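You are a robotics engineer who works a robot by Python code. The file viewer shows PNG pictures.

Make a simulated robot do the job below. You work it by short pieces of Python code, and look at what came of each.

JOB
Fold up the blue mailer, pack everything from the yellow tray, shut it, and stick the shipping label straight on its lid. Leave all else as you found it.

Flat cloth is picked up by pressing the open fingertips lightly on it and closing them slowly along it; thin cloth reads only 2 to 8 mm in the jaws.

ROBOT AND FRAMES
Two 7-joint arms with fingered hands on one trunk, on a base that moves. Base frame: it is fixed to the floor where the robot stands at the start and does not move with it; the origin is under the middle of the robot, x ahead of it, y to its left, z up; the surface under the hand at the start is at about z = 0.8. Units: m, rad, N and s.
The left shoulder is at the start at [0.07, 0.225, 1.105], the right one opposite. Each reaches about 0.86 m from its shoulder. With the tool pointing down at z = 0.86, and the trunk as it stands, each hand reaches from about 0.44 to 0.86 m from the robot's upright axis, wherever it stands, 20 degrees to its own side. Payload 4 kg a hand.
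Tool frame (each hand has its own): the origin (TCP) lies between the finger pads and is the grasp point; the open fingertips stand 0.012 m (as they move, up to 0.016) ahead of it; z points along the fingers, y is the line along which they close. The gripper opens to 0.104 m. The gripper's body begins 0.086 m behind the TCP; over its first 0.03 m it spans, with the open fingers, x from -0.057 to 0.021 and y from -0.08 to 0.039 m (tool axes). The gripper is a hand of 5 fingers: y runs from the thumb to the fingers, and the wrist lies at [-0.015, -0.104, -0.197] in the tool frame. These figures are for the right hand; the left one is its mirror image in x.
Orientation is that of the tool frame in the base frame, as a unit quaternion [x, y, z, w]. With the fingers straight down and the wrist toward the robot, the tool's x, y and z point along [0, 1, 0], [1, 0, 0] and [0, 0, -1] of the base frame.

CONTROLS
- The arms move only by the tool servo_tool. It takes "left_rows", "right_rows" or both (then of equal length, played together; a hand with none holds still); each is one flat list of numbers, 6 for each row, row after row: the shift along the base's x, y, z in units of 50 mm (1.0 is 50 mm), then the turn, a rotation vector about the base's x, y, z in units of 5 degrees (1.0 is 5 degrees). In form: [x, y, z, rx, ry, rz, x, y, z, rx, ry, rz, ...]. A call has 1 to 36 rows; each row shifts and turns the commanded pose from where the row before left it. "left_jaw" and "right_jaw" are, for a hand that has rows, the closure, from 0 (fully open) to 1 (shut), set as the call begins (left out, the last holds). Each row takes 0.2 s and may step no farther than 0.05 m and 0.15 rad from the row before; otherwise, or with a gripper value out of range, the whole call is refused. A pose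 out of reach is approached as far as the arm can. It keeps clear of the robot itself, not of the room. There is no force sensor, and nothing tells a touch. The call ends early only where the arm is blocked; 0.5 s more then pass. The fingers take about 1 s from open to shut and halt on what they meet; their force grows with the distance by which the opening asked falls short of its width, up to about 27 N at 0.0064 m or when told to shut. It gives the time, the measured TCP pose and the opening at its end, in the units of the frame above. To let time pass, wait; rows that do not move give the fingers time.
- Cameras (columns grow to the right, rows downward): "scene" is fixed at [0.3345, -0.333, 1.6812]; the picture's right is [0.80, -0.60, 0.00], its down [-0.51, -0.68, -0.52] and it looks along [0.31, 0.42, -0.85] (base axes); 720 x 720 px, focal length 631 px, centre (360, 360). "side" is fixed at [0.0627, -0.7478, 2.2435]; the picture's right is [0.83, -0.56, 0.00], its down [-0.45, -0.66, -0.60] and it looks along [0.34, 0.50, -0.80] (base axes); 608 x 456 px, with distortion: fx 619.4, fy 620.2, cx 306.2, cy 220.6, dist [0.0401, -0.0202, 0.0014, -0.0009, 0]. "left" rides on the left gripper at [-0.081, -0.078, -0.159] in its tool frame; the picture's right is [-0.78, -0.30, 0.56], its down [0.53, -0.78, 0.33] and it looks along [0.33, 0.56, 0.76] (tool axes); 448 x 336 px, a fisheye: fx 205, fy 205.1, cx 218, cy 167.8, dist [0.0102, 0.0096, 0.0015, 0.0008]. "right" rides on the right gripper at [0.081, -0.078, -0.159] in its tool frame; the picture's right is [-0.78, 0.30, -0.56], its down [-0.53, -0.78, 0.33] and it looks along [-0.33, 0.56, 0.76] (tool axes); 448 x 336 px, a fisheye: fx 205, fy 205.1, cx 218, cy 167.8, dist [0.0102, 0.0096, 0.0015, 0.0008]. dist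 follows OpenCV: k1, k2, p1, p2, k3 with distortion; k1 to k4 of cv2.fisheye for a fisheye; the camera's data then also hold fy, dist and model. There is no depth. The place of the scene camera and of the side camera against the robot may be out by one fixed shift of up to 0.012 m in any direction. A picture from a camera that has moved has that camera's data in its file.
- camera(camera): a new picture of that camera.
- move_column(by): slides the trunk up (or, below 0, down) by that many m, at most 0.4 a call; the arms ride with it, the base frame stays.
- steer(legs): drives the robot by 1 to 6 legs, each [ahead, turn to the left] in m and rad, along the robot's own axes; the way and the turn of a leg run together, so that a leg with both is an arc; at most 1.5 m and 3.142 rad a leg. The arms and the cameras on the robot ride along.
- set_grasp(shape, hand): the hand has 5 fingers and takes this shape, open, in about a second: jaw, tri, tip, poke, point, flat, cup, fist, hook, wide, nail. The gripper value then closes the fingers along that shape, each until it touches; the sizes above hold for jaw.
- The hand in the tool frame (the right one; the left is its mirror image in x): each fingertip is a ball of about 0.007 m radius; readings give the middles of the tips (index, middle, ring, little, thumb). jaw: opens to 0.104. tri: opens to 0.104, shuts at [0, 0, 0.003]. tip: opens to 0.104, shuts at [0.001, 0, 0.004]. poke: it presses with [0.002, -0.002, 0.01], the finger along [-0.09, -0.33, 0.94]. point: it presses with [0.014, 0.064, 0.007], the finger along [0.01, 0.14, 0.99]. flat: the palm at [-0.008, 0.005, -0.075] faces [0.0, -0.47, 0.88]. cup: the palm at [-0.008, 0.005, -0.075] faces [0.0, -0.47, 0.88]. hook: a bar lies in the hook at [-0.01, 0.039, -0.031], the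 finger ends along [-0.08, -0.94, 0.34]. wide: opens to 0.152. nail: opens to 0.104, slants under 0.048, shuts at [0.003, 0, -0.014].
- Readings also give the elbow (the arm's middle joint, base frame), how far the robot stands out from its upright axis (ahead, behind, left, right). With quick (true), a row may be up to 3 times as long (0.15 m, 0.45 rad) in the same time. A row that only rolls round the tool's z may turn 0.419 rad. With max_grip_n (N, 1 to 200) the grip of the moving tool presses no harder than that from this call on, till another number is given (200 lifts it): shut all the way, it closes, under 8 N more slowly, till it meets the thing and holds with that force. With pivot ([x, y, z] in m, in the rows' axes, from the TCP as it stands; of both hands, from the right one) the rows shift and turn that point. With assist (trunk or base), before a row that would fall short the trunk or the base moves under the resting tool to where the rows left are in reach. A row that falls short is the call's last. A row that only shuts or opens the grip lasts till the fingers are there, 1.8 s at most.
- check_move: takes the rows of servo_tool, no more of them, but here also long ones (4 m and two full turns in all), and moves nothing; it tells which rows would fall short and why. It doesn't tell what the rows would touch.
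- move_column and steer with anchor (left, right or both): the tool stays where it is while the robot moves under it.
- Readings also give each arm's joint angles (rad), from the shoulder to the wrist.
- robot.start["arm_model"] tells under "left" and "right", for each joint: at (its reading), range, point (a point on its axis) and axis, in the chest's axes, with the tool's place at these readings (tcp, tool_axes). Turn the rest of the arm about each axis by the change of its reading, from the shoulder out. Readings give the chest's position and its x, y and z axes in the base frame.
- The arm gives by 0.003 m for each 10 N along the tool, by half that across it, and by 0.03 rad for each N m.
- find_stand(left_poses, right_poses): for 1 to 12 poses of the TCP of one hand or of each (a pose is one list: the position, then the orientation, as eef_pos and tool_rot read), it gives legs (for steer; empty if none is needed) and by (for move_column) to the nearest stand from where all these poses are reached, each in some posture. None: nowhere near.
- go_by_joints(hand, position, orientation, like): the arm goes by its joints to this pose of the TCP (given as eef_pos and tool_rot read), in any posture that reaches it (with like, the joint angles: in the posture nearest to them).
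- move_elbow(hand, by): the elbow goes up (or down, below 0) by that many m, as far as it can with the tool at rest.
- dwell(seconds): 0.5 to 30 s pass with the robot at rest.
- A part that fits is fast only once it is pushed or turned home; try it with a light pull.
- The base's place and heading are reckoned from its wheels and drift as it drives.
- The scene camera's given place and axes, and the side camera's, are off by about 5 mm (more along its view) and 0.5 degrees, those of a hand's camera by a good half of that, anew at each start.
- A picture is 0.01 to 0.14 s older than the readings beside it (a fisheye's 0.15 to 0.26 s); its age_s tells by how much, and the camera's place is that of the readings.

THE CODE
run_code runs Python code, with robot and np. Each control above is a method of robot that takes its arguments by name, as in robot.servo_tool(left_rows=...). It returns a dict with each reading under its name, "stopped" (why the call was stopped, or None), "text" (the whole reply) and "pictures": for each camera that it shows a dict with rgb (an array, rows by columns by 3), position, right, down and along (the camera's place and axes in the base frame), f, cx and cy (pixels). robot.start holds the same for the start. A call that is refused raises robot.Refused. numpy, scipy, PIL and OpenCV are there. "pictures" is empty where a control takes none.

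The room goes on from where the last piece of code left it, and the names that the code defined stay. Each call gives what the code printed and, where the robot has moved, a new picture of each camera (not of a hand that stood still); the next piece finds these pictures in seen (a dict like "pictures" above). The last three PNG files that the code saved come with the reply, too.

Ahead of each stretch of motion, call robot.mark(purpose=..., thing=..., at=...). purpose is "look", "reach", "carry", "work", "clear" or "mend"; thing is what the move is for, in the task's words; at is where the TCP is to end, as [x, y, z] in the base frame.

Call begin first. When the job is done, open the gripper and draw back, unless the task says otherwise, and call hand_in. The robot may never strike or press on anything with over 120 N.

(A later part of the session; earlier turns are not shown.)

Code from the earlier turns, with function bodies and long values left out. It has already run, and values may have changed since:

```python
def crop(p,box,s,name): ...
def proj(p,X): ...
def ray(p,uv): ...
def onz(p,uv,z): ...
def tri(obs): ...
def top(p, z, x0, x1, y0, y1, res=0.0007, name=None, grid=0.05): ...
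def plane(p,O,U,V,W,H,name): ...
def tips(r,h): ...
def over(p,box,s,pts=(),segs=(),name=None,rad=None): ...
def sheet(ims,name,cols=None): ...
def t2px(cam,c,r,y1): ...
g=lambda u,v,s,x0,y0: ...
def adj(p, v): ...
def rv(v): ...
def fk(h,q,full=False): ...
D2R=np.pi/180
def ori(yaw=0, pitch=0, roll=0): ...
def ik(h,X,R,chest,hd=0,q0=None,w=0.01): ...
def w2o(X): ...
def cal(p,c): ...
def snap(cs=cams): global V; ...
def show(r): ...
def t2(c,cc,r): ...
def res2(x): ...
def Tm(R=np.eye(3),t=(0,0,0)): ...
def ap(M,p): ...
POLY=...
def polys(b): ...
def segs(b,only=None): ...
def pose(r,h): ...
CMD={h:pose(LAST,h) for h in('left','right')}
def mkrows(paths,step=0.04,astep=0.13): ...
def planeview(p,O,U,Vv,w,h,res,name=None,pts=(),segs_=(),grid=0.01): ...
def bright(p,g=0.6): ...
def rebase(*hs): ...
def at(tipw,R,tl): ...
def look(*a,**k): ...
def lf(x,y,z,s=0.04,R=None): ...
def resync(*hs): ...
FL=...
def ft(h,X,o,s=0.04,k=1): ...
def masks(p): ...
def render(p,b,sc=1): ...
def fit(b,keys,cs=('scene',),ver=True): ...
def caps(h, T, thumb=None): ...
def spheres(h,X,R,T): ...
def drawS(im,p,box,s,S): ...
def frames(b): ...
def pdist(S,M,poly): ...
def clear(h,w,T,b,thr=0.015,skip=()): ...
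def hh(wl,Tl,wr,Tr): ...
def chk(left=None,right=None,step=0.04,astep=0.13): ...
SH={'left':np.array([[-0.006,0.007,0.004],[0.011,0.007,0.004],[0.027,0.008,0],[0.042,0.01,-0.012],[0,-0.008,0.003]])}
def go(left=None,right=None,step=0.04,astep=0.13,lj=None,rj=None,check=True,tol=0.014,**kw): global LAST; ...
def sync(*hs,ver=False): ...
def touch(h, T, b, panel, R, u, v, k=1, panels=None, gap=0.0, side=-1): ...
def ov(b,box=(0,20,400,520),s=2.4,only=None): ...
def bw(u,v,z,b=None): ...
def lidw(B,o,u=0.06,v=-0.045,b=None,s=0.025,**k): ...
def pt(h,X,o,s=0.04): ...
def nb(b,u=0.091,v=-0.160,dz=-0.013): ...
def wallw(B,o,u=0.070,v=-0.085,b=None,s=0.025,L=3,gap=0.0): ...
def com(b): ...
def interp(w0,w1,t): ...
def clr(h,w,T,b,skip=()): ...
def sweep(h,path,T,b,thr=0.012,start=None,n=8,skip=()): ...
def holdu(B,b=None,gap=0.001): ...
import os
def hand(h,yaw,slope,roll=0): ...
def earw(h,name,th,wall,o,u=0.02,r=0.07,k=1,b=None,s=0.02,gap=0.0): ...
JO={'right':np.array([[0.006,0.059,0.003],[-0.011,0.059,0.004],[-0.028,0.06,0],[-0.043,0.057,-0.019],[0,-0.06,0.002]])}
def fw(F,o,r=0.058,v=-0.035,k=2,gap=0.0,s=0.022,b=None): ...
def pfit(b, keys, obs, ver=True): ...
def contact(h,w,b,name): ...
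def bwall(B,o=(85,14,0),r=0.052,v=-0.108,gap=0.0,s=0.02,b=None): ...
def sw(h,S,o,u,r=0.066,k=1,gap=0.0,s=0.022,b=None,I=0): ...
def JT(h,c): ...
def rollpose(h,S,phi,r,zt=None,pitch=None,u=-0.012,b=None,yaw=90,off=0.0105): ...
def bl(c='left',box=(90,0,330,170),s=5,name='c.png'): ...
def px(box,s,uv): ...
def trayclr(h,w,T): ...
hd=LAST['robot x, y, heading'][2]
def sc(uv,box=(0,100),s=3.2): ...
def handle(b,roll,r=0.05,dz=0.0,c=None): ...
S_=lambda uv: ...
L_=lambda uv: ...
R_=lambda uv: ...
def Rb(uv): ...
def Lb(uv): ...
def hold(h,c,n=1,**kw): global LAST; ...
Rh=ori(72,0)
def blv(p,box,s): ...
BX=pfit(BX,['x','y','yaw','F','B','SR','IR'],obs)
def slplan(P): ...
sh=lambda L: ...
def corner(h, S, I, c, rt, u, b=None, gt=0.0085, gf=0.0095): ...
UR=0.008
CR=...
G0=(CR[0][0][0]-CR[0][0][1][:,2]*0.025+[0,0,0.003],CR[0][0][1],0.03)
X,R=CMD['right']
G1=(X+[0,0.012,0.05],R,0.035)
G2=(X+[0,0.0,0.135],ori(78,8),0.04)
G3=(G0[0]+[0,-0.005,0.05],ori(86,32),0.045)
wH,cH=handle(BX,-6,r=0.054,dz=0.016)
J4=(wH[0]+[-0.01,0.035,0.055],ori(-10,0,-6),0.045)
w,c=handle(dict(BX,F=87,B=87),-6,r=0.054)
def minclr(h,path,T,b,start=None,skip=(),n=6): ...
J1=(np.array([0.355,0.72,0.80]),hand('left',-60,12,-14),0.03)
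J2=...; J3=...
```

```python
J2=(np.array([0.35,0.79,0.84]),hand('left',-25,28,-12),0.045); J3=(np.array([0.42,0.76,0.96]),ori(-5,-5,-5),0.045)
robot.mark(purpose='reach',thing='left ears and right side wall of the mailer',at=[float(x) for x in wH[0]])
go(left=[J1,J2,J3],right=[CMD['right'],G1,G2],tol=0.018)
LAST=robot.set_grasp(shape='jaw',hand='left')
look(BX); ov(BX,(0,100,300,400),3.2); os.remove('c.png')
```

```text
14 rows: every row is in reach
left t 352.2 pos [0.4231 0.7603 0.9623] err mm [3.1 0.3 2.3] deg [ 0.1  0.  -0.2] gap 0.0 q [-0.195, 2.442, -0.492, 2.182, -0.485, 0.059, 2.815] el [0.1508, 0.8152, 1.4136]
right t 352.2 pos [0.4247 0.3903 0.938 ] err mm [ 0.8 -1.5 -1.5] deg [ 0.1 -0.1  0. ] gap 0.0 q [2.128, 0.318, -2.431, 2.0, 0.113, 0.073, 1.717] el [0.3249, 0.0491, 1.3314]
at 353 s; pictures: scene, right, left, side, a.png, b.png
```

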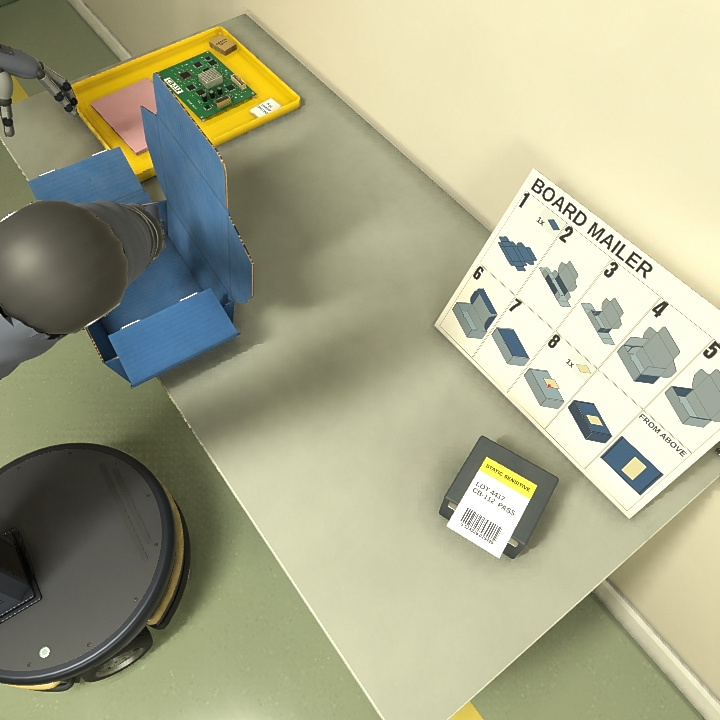

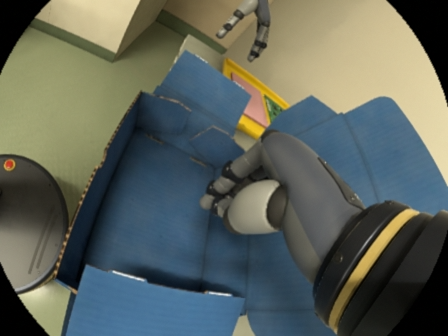

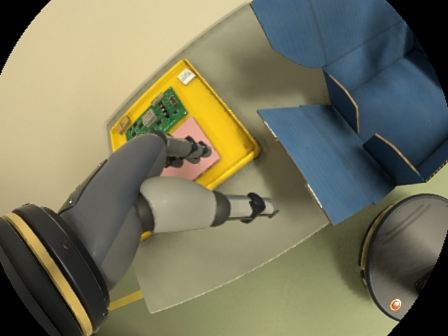

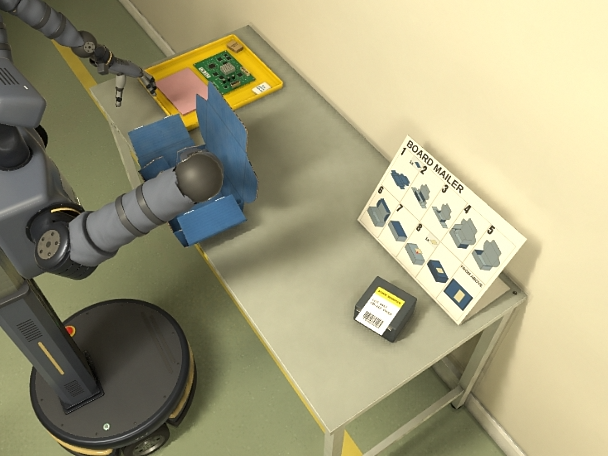

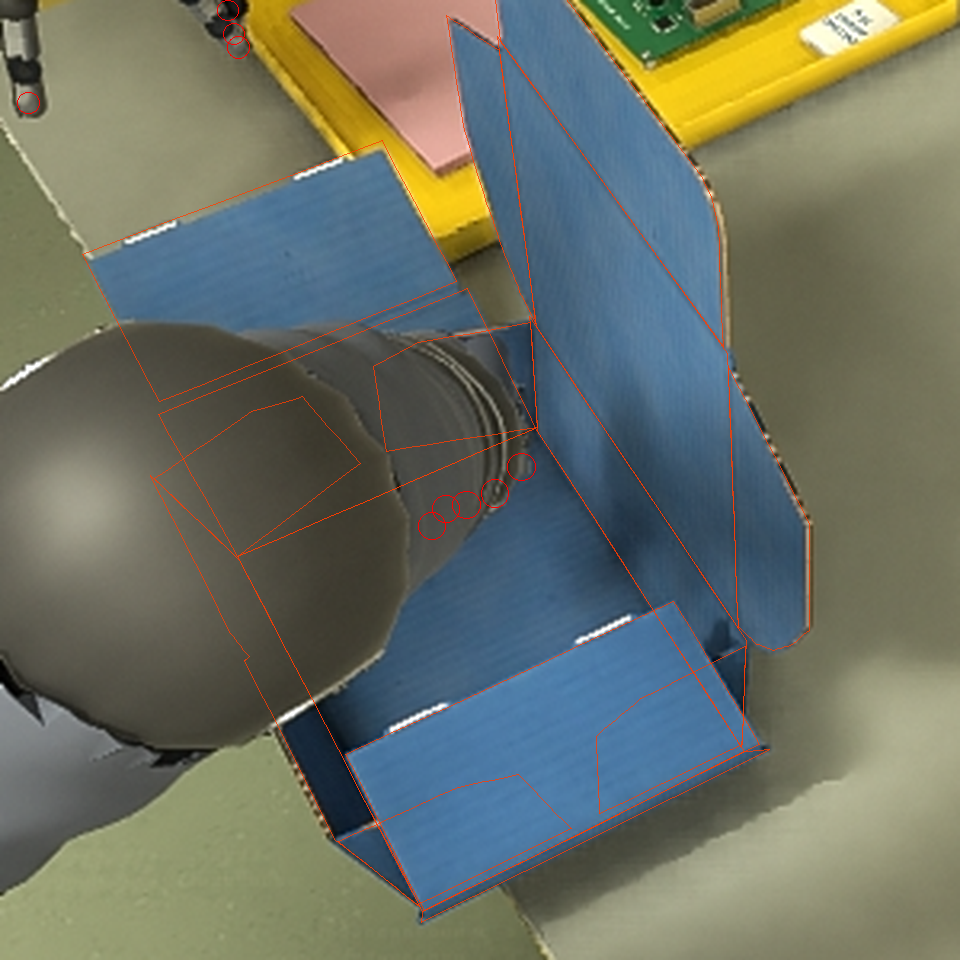

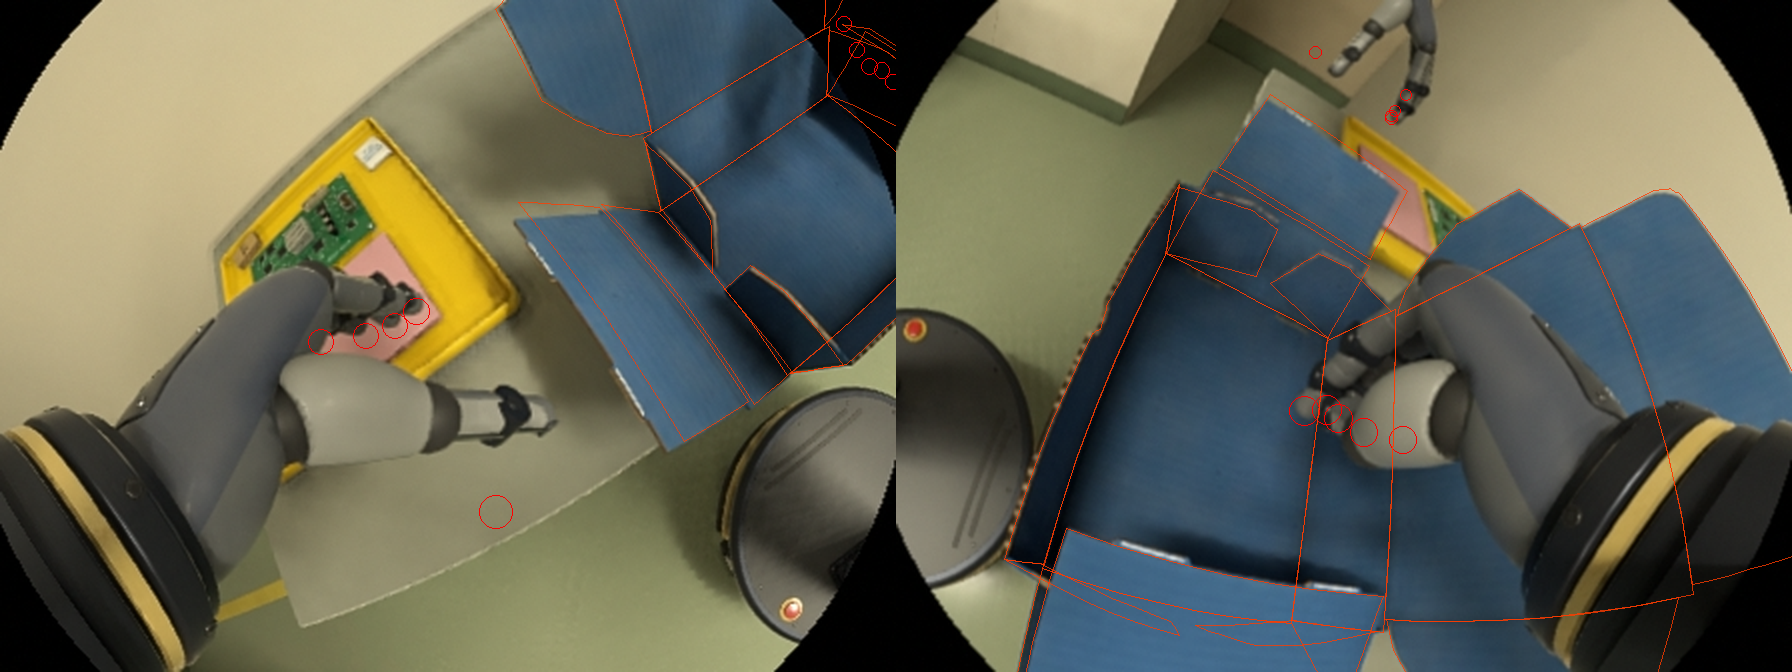

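```python
BX.update(SL=44)
wH,cH=handle(BX,-6,r=0.054,dz=0.012); wH=(wH[0]-[0.002,0,0.001],wH[1])
go(left=[J4,wH+(0.025,)],right=[G3,G0],lj=cH,rj=0.4)
look(BX); ov(BX,(0,100,300,400),3.2); os.remove('c.png')
G=frames(BX); T=tips(LAST,'left'); print(np.round(ap(np.linalg.inv(G['EFL']),T[4]),4),np.round(ap(np.linalg.inv(G['EBL']),T[:2]),4),LAST['right_fingertips'])
```

```text
7 rows: every row is in reach
left t 355.2 pos [0.4294 0.5653 0.9054] err mm [ 2.   2.5 -1.5] deg [ 0.1 -0.2  0.1] gap 0.0899 q [-0.808, 2.468, 0.305, 2.426, 0.466, -0.791, 2.269] el [0.2852, 0.7919, 1.3418]
right t 355.2 pos [0.4188 0.2407 0.8964] err mm [ 1.1 -1.  -2.5] deg [ 0.3 -0.1 -0.1] gap 0.0633 q [1.267, 1.028, -1.93, 1.67, 0.22, 0.953, 0.829] el [0.2129, -0.1303, 1.1108]
[-0.0916  0.0576 -0.0026] [[ 0.0921  0.0582 -0.0016]
 [ 0.0897  0.0594 -0.0178]] [[0.006, 0.0378, 0.0037], [-0.0101, 0.0391, 0.0044], [-0.029, 0.0391, -0.0002], [-0.0423, 0.0398, -0.0128], [0.0008, -0.0385, 0.0031]]
at 355 s; pictures: scene, right, left, side, a.png, b.png
```

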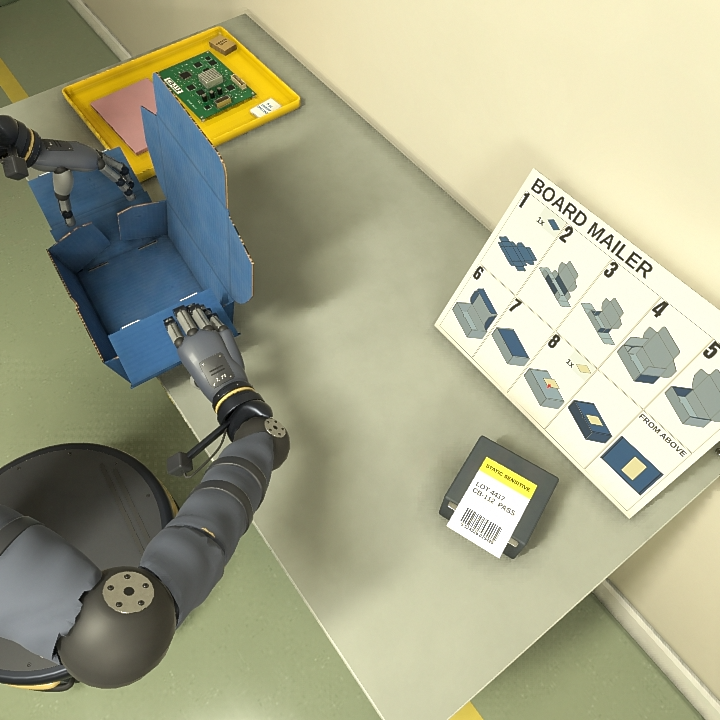

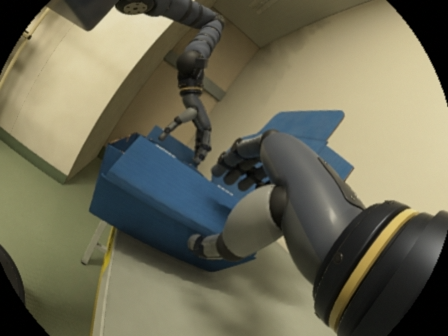

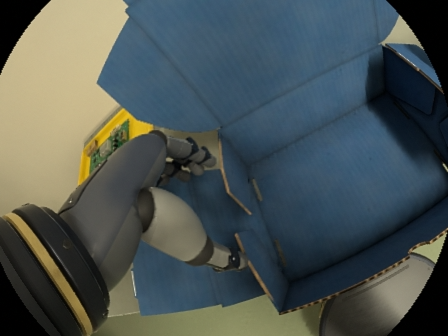

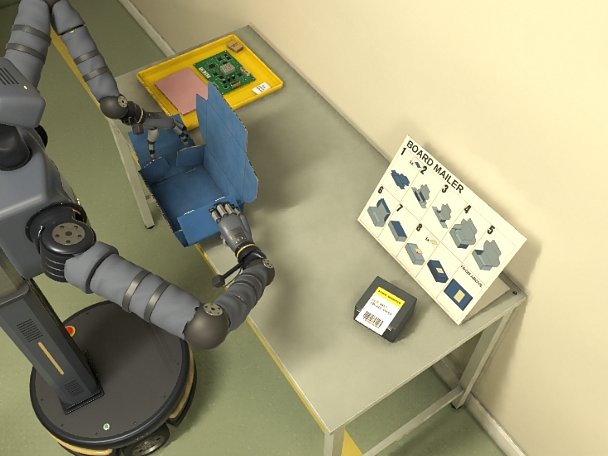

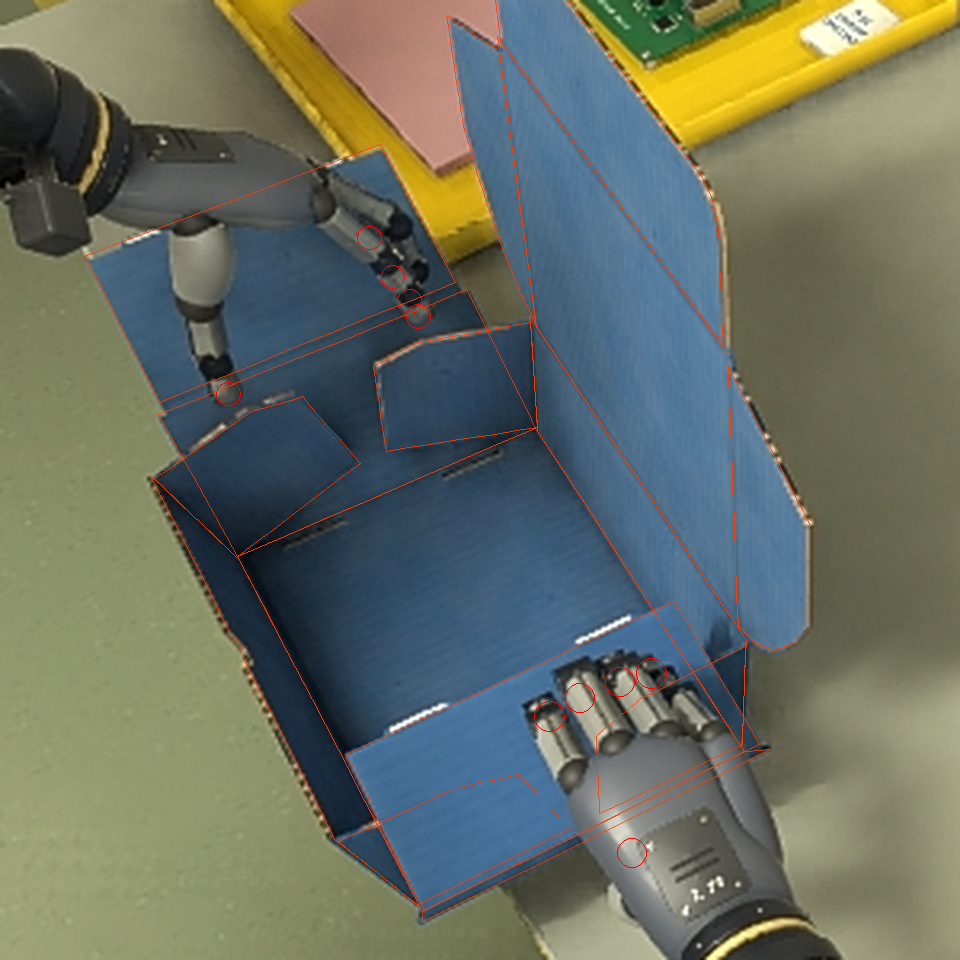

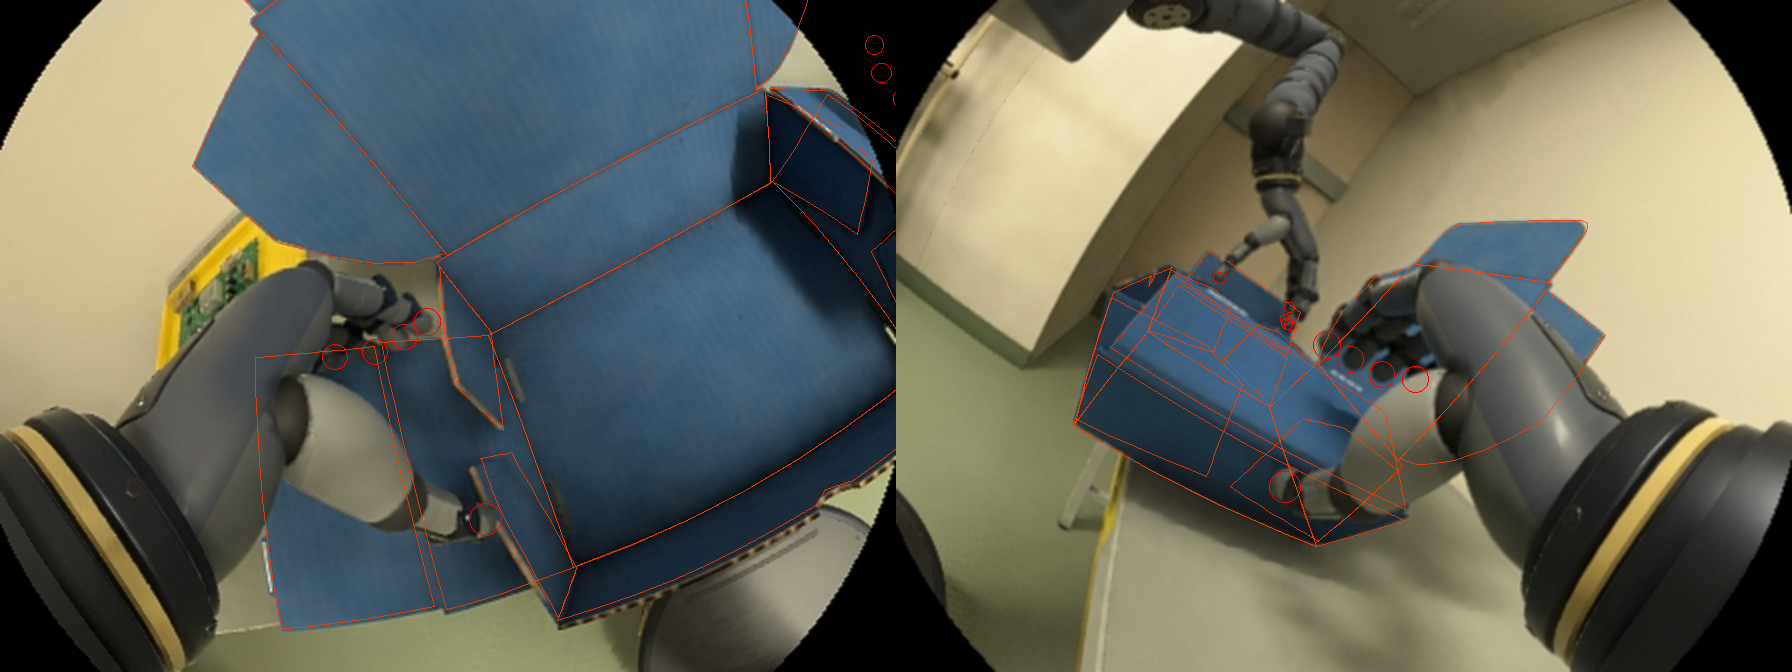

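```python
X,R=CMD['left']
robot.mark(purpose='work',thing='left ears of the mailer',at=[float(x) for x in X+[0,-0.001,-0.022]])
go(left=[(X+[0,-0.001,-0.015],R,0.006)]); print(LAST['left_fingertips'])
go(left=[(X+[0,-0.001,-0.022],R,0.003)],lj=0.3); print(LAST['left_fingertips'])
be=dict(BX,F=86,B=86)
look(be); ov(be,(0,100,300,400),3.2); os.remove('c.png')
```

```text
3 rows: every row is in reach
left t 356.2 pos [0.4302 0.5624 0.8952] err mm [2.8 0.6 3.3] deg [-0.1 -0.   0.1] gap 0.0895 q [-0.901, 2.395, 0.382, 2.412, 0.475, -0.848, 2.187] el [0.2876, 0.8098, 1.3148]
[[-0.006, 0.053, 0.0034], [0.0099, 0.0533, 0.0045], [0.0283, 0.0535, -0.0003], [0.043, 0.0529, -0.0177], [0.0013, -0.0511, 0.0022]]
3 rows: every row is in reach
left t 358.1 pos [0.43   0.5627 0.8854] err mm [2.6 0.9 0.5] deg [-0.1 -0.   0.1] gap 0.0713 q [-0.944, 2.395, 0.394, 2.403, 0.44, -0.867, 2.204] el [0.2944, 0.8087, 1.306]
[[-0.0058, 0.0425, 0.0038], [0.0111, 0.0432, 0.0042], [0.0281, 0.0443, 0.0], [0.0434, 0.0456, -0.013], [0.0008, -0.0437, 0.0034]]
at 358 s; pictures: scene, left, side, a.png, b.png
```

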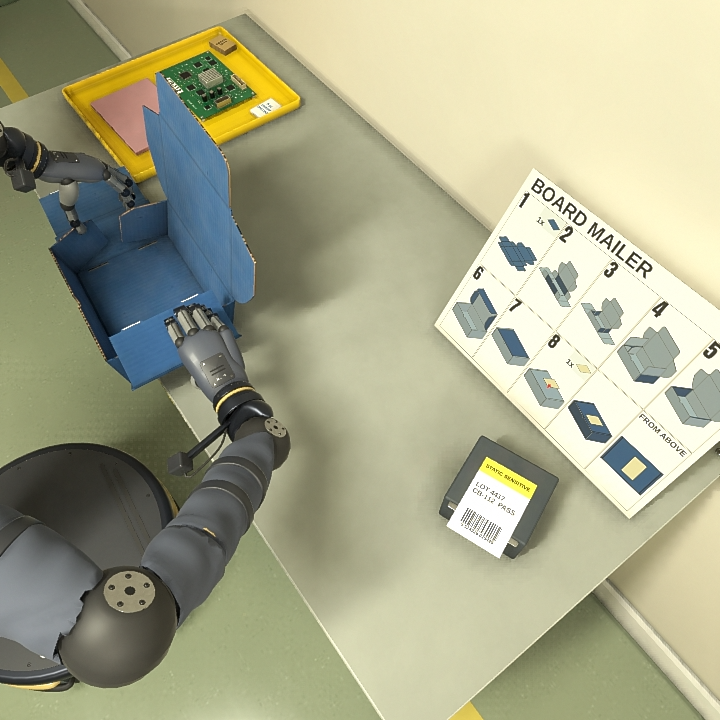

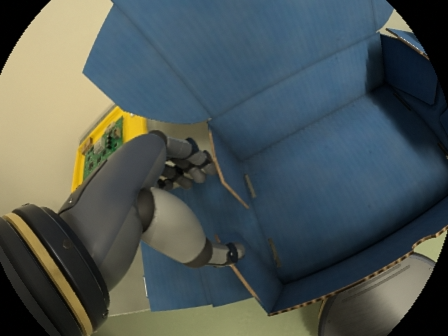

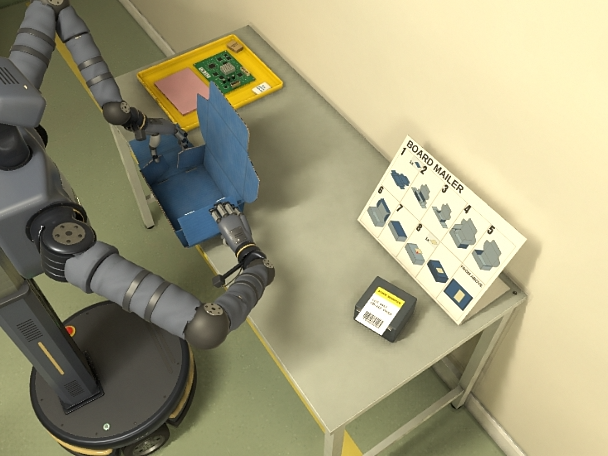

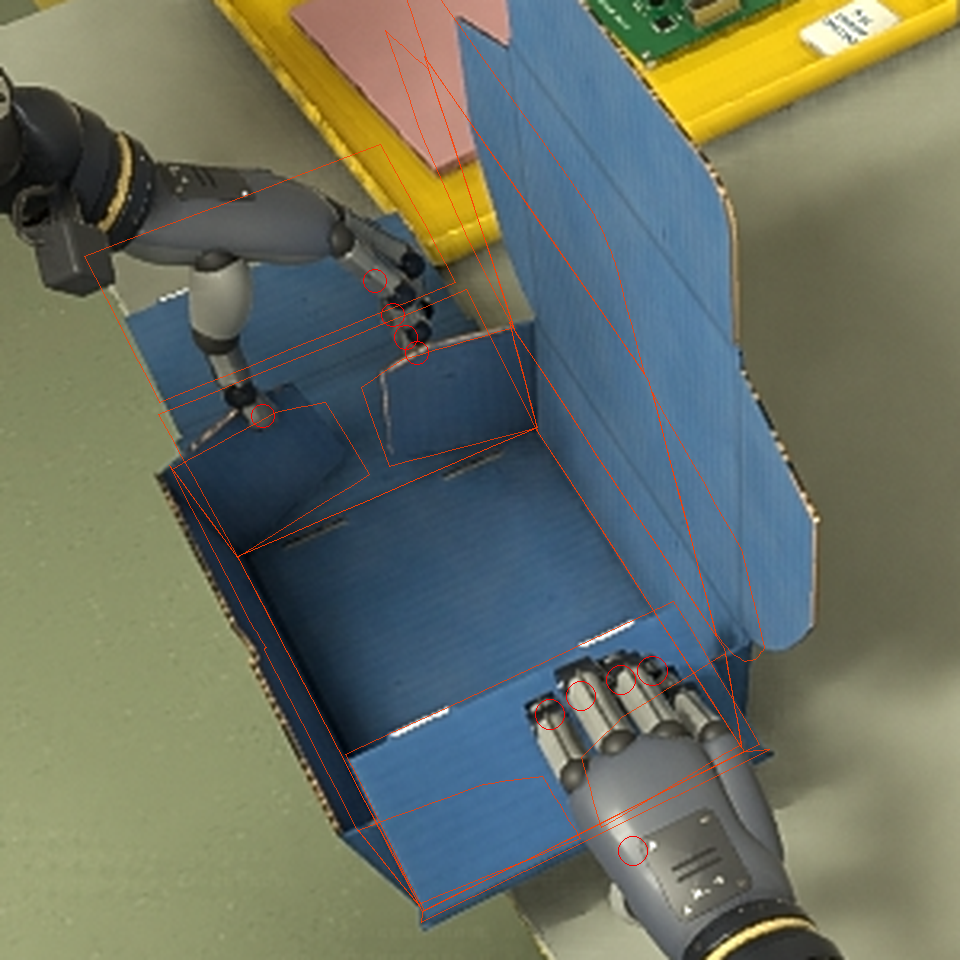

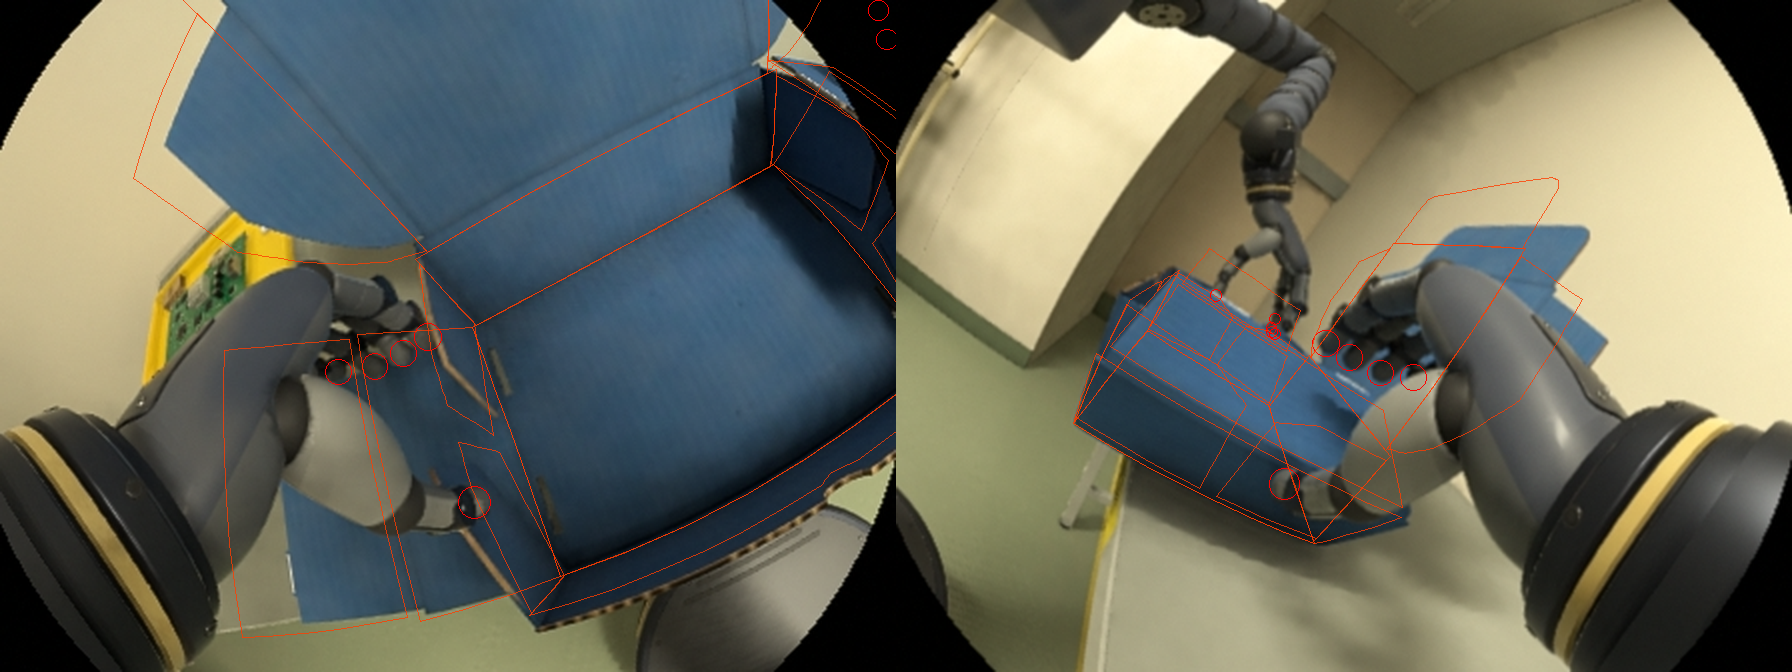

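```python
def roll2(h,S,phi,r,pitch,c,u=0.008,b=None,off=0.0095):
    sg=-1 if h=='right' else 1; nm='SR' if h=='right' else 'SL'; ni='I'+nm[1]
    b=dict(b or BX); b[nm]=S; b[ni]=phi; G=frames(b)
    R=ori(b['yaw']-sg*90,pitch); T=JT(h,c)
    return (ap(G[ni],(u+0.011,sg*r,-off))-R@T[1],R,0.022),b
UL=-0.002
LP=[(40,0,.072,42),(55,3,.070,40),(72,8,.068,38),(85,24,.064,37),(86.5,50,.061,33),(87,80,.059,27),(87.5,103,.059,15),(89,125,.066,4)]
LQ=[roll2('left',*p,0.3,u=UL) for p in LP]
chest=np.array(LAST['chest position']); q=[0.44,0.66,-0.7,2.0,1.5,-1.2,-0.9]
for (w,b),p in zip(LQ,LP):
    cl=clr('left',w,JT('left',0.3),dict(b,EFL=90,EBL=90)); q,e1,e2,el=ik('left',w[0],w[1],chest,hd,q)
    print(p,np.round(w[0],3),{k:(round(v[0]*1e3),v[1]) for k,v in cl.items() if v[0]<0.02},round(trayclr('left',w,JT('left',0.3))[0],3),np.round(q,2),round(e1,4))
X,R=CMD['left']
K1=(X+[-0.005,0.005,0.075],R,0.03); K2=(np.array([0.44,0.73,0.97]),ori(-35,5,-8),0.045)
K3=(LQ[0][0][0]+[0,0.045,0.04],ori(-88,36),0.045); K4=(LQ[0][0][0]+[0,0.015,-0.004],LQ[0][0][1],0.03)
print(minclr('left',[K2,K3,K4],JT('left',0.3),dict(BX,SL=40),start=K1))
Xr,Rr=CMD['right']; Hc=bw(0.004,-0.03,0.8045)
N1=(Xr+[0,0.0,0.06],ori(84,36),0.04); N2=(Hc+[0,-0.02,0.15],ori(76,8),0.045); N3=(Hc+[0,0.008,0.05],Rh,0.045)
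print(minclr('right',[N1,N2],JT('right',0.4),BX),minclr('right',[N3,(Hc+[0,0,0.02],Rh)],SH['right'],BX,start=N2))
chk(left=[K1,K2],right=[N1,N2,N3,(Hc,Rh)])
```

```text
(40, 0, 0.072, 42) [0.436 0.72  0.872] {'IL': (-4, 'f1')} 0.074 [ 0.28  0.86 -0.05  1.16  2.19 -1.84 -1.66] 0.0
(55, 3, 0.07, 40) [0.434 0.688 0.905] {'IL': (-2, 'f1')} 0.087 [ 0.23  0.88 -0.02  1.37  2.21 -1.73 -1.52] 0.0
(72, 8, 0.068, 38) [0.431 0.64  0.929] {'IL': (1, 'f1')} 0.105 [ 0.22  0.87 -0.03  1.57  2.19 -1.61 -1.38] 0.0
(85, 24, 0.064, 37) [0.428 0.587 0.932] {'IL': (1, 'f1')} 0.128 [ 0.23  0.82 -0.08  1.71  2.12 -1.5  -1.28] 0.0
(86.5, 50, 0.061, 33) [0.427 0.559 0.919] {'IL': (1, 'f1')} 0.14 [ 0.25  0.8  -0.15  1.78  2.02 -1.44 -1.22] 0.0
(87, 80, 0.059, 27) [0.425 0.541 0.896] {'SL': (11, 'th'), 'IL': (1, 'f1')} 0.144 [ 0.27  0.79 -0.23  1.82  1.89 -1.4  -1.17] 0.0
(87.5, 103, 0.059, 15) [0.425 0.538 0.88 ] {'SL': (12, 'th'), 'IL': (1, 'f1')} 0.143 [ 0.35  0.8  -0.34  1.89  1.7  -1.41 -1.03] 0.0
(89, 125, 0.066, 4) [0.425 0.535 0.86 ] {'EFL': (19, 'th'), 'SL': (10, 'th'), 'IL': (1, 'f1')} 0.141 [ 0.43  0.78 -0.46  1.93  1.5  -1.45 -0.91] 0.0
(0.0102, 'IL', 'f1', 2)
(0.0086, 'IR', 'th', 0) (0.0105, 'floor', 'th', 1)
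13 rows: every row is in reach
at 358 s; pictures: scene, side
```

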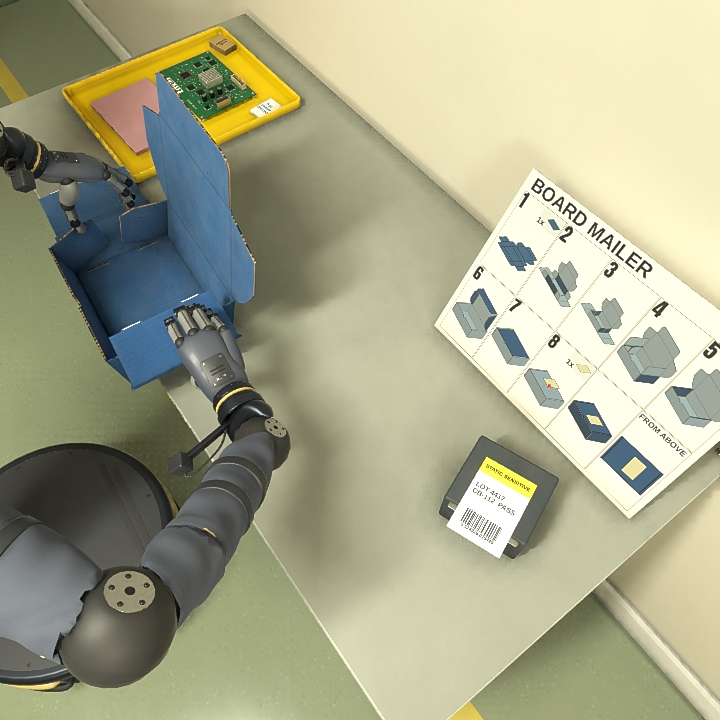

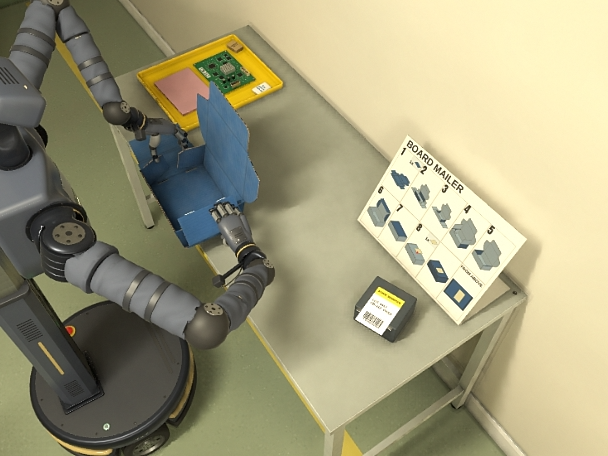

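```python
robot.mark(purpose='mend',thing='left side wall and floor of the mailer',at=[float(x) for x in K4[0]])
go(left=[K1,K2],right=[N1,N2])
go(right=[N3,(Hc+[0,0,0.015],Rh,0.02),(Hc,Rh,0.008)],rj=1.0,tol=0.018)
LAST=robot.move_elbow(hand='left',by=-0.3); show(LAST); sync('left')
chk(left=[K3,K4]+[q[0] for q in LQ])
BX['SL']=40
look(BX); ov(BX,(0,100,300,400),3.2); os.remove('c.png')
```

```text
8 rows: every row is in reach
left t 361.1 pos [0.4433 0.7324 0.9703] err mm [3.3 2.4 0.3] deg [-0.1 -0.1  0.2] gap 0.0718 q [-0.262, 2.334, -0.449, 2.014, 0.497, 0.428, 1.407] el [0.1608, 0.8418, 1.3846]
right t 361.1 pos [0.4222 0.3713 0.9546] err mm [-0.3  0.7  0.1] deg [ 0.3 -0.1 -0.1] gap 0.0633 q [2.185, 0.377, -2.45, 2.049, 0.003, 0.079, 1.845] el [0.3104, 0.0294, 1.3435]
7 rows: every row is in reach
right t 363.0 pos [0.4243 0.3926 0.815 ] err mm [ 1.8  2.  10.5] deg [ 0.3 -0.3  0.1] gap 0.0108 q [1.881, 0.127, -2.522, 1.861, 0.051, -0.124, 1.813] el [0.3665, 0.1065, 1.2622]
t 365.9 stopped None
left [0.4405, 0.7319, 0.9716] [0.882, 0.464, -0.039, 0.072] gap 0.0718 q [0.85, 1.707, -0.988, 2.014, -1.164, 0.74, 2.777] el [0.0746, 0.9307, 1.202]
right [0.4221, 0.3892, 0.8137] [0.157, 0.988, 0.002, 0.003] gap 0.0 q [1.883, 0.129, -2.525, 1.868, 0.051, -0.131, 1.812] el [0.3683, 0.1039, 1.2601]
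28 rows: every row is in reach
at 366 s; pictures: scene, right, left, side, a.png, b.png
```

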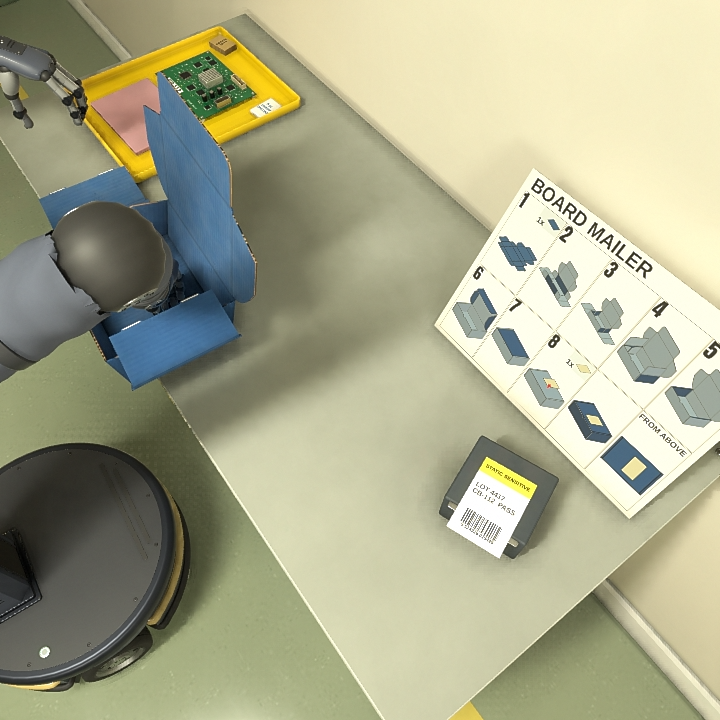

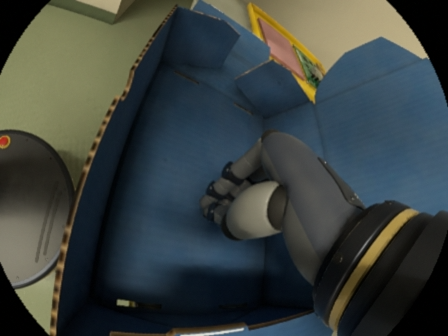

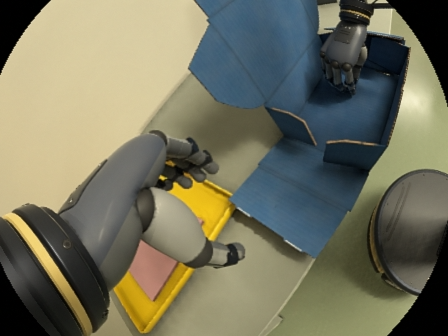

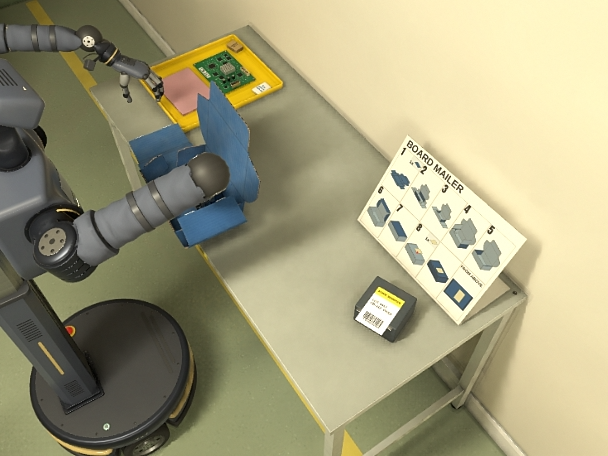

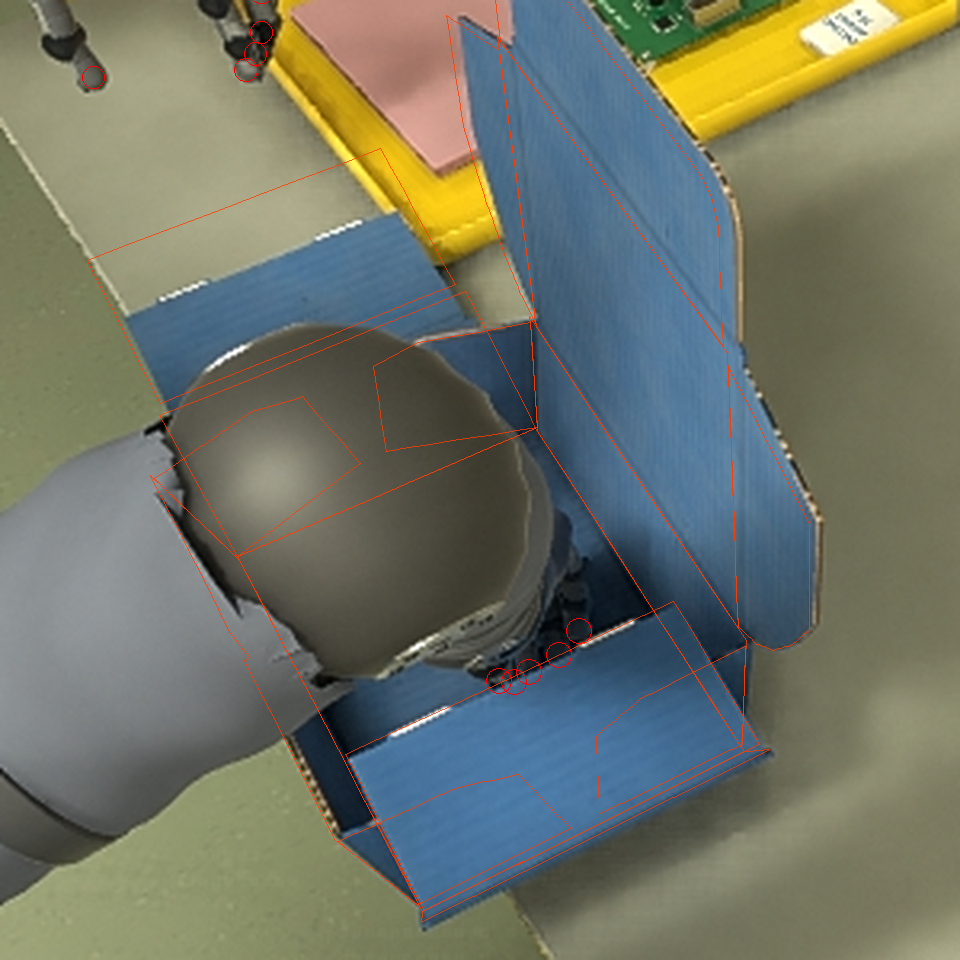

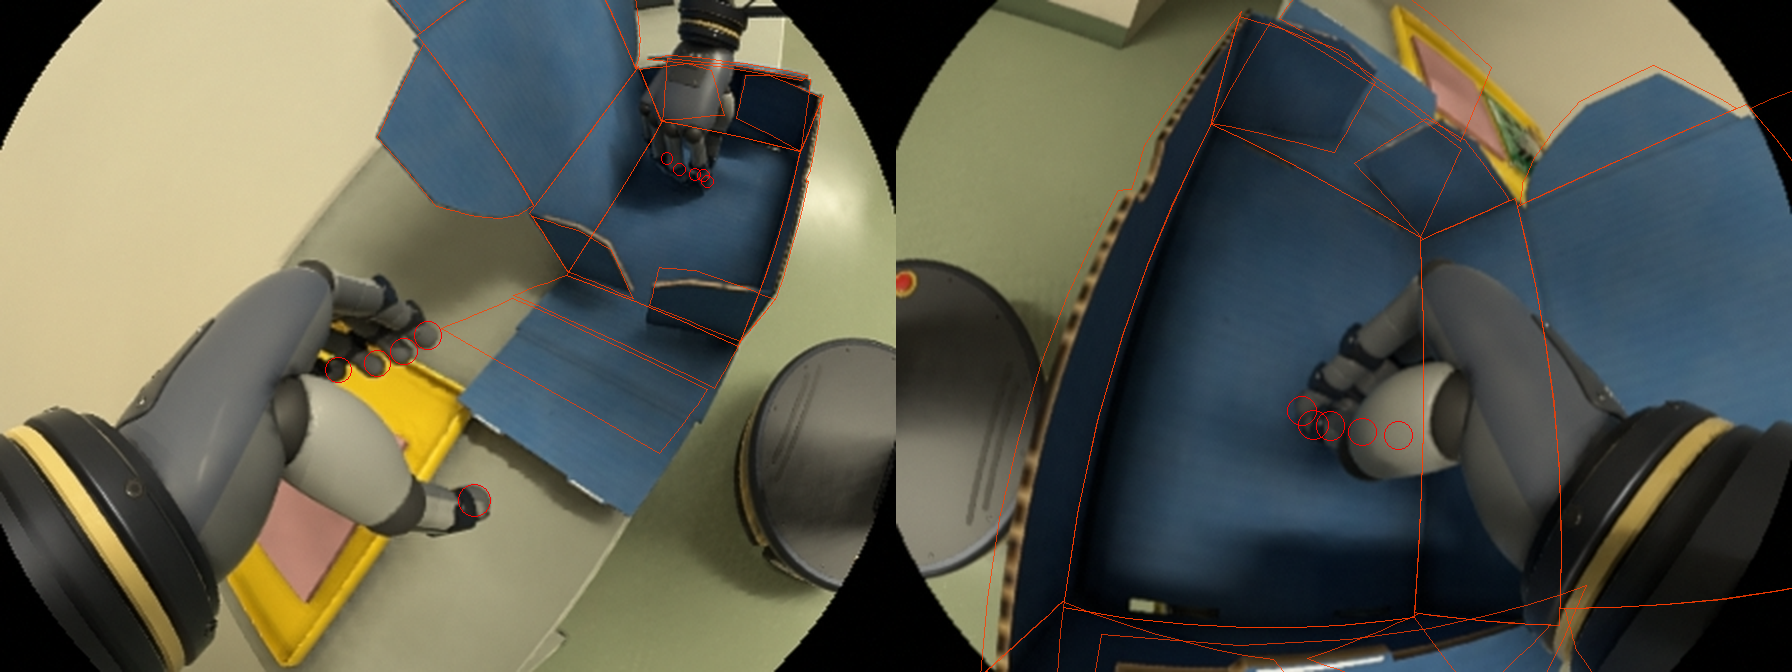

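```python
obs=[('scene','IL',(-0.0835,0.082),sc((128,317))),('scene','IL',(0.0835,0.082),sc((397,211))),('left','IL',(0.0835,0.082),Lb((458,402))),('left','IL',(-0.0835,0.082),Lb((622,516))),('left','EFL',(-0.064,0.085),Lb((655,283))),('left','EFL',(-0.003,0.085),Lb((648,322))),('left','F',(-0.082,0.1315),Lb((773,298))),('left','EBL',(0.003,0.085),Lb((631,290))),('left','EBL',(0.064,0.085),Lb((612,243))),('scene','B',(0.0833,0.1315),sc((535,319))),('scene','F',(-0.082,-0.1315),sc((338,835))),('scene','SR',(-0.0896,-0.0845),sc((424,930))),('scene','IR',(-0.0835,-0.082),sc((348,760)))]
BX=pfit(dict(BX,SL=15),['SL','F','B','EFL','EBL','SR','IR'],obs)
def scoop(S,phi,r,u,yaw,pitch,roll=0,c=0.3,gap=0.0):
    b=dict(BX,SL=S,IL=phi); w=touch('left',JT('left',c),b,'IL',ori(yaw,pitch,roll),u,r,k=1,gap=gap); return w+(0.025,),b
SP=[scoop(BX['SL'],0,0.07,-0.066,-45,52,gap=0.004),scoop(28,0,0.068,-0.062,-50,50),scoop(43,1,0.068,-0.04,-66,46),scoop(57,3,0.069,-0.012,-82,41)]
for w,b in SP:
    cl=clr('left',w,JT('left',0.3),b); S,N=spheres('left',w[0],w[1],JT('left',0.3)); d,qq=pdist(S,frames(b)['IL'],POLY['IL']); i=d.argmin()
    print(np.round(w[0],3),N[i],np.round(qq[i],3),{k:(round(v[0]*1e3),v[1]) for k,v in cl.items() if v[0]<0.03},np.round(w[0]+JT('left',0.3)@w[1].T,3).tolist())
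```

```text
{'SL': 13.3432, 'F': 79.7674, 'B': 75.6906, 'EFL': 72.9176, 'EBL': 85.3343, 'SR': 50.2152, 'IR': 104.3516} [-1.8  0.  -0.3 -0.2 -1.2  0.9  3.3  2.9 -0.6  0.4 -1.2 -0.7  0.8 -1.   2.2  1.1 -0.8 -0.2  0.2 -1.1  0.1  0.6  0.4 -0.2  0.1 -0.1]
[0.343 0.738 0.763] f1 [-0.082  0.091 -0.01 ] {'IL': (3, 'f1'), 'table': (-8, 'f1')} [[0.36, 0.713, 0.796], [0.372, 0.725, 0.795], [0.382, 0.738, 0.798], [0.383, 0.759, 0.808], [0.325, 0.756, 0.727]]
[0.347 0.727 0.822] f0 [-0.089  0.08  -0.006] {'IL': (0, 'f0'), 'table': (22, 'th')} [[0.362, 0.7, 0.853], [0.375, 0.71, 0.852], [0.387, 0.723, 0.856], [0.389, 0.743, 0.865], [0.33, 0.748, 0.786]]
[0.372 0.71  0.868] f0 [-0.062  0.081 -0.008] {'IL': (-1, 'f0'), 'table': (27, 'th')} [[0.38, 0.678, 0.897], [0.396, 0.685, 0.897], [0.41, 0.693, 0.9], [0.419, 0.712, 0.911], [0.361, 0.737, 0.835]]
[0.406 0.682 0.906] f1 [-0.013  0.086 -0.007] {'IL': (-1, 'f1')} [[0.405, 0.647, 0.932], [0.422, 0.649, 0.931], [0.438, 0.653, 0.935], [0.451, 0.667, 0.947], [0.402, 0.714, 0.875]]
at 366 s; pictures: none, as the robot has not moved
```

```python
def fscoop(S,phi,r,u,o,gap=0.0,panel='IL'):
    b=dict(BX,SL=S,IL=phi); w=touch('left',FL['left'],b,panel,hand('left',*o),u,r,k=1,gap=gap,panels=['IL','SL']); return w+(0.03,),b
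FP=[fscoop(BX['SL'],0,0.062,-0.06,(-70,5,3),gap=0.003),fscoop(30,0,0.05,-0.05,(-76,5,0)),fscoop(52,1,0.05,-0.025,(-85,5,0))]
wS,bS=roll2('left',70,5,.035,30,0.0,u=UL); FP.append(((wS[0],wS[1],0.03),dict(BX,SL=86,IL=15)))
for w,b in FP:
    cl=clr('left',w,FL['left'],b); print(np.round(w[0],3),contact('left',w,b,'IL'),{k:(round(v[0]*1e3),v[1]) for k,v in cl.items() if v[0]<0.02},np.round(w[0]+FL['left']@w[1].T,3).tolist())
f0=FP[0][0][1]@np.array([0,np.cos(35*D2R),np.sin(35*D2R)])
M2=(FP[0][0][0]-f0*0.035+[0,0,0.001],FP[0][0][1],0.03); M1=(M2[0]-f0*0.012+[0,0,0.05],FP[0][0][1],0.045); M0=(np.array([0.40,0.82,0.90]),hand('left',-58,15,0),0.045)
print(minclr('left',[M0],JO['left'],BX),minclr('left',[M0,M1,M2,FP[0][0]],FL['left'],BX,start=M0))
LP=[(82,15,.055,35),(86,28,.063,36),(86.5,50,.061,33),(87,80,.059,27),(87.5,103,.059,15),(89,125,.066,4)]
LQ=[roll2('left',*p,0.3,u=UL) for p in LP]
chk(left=[M0,M1,M2]+[f[0] for f in FP]+[q[0] for q in LQ])
```

```text
[0.336 0.781 0.756] ('f0', array([-0.085,  0.063, -0.011])) {'IL': (3, 'f0'), 'table': (16, 'f2')} [[0.353, 0.711, 0.825], [0.377, 0.71, 0.823], [0.395, 0.725, 0.822], [0.407, 0.758, 0.822], [0.311, 0.744, 0.828]]
[0.356 0.759 0.797] ('f1', array([-0.05 ,  0.05 , -0.008])) {'IL': (-1, 'f1')} [[0.361, 0.688, 0.866], [0.386, 0.683, 0.864], [0.405, 0.696, 0.865], [0.42, 0.728, 0.866], [0.323, 0.725, 0.867]]
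[0.391 0.728 0.84 ] ('f1', array([-0.025,  0.05 , -0.008])) {'IL': (-1, 'f1')} [[0.385, 0.657, 0.909], [0.409, 0.648, 0.907], [0.43, 0.658, 0.908], [0.45, 0.687, 0.909], [0.353, 0.699, 0.91]]
[0.432 0.657 0.891] ('f1', array([ 0.009,  0.063, -0.028])) {'IL': (20, 'f1')} [[0.416, 0.587, 0.96], [0.438, 0.576, 0.958], [0.46, 0.582, 0.959], [0.485, 0.607, 0.96], [0.391, 0.634, 0.96]]
(0.0696, 'table', 'th', 0) (0.0029, 'IL', 'f0', 3)
33 rows: every row is in reach
at 366 s; pictures: scene, side
```

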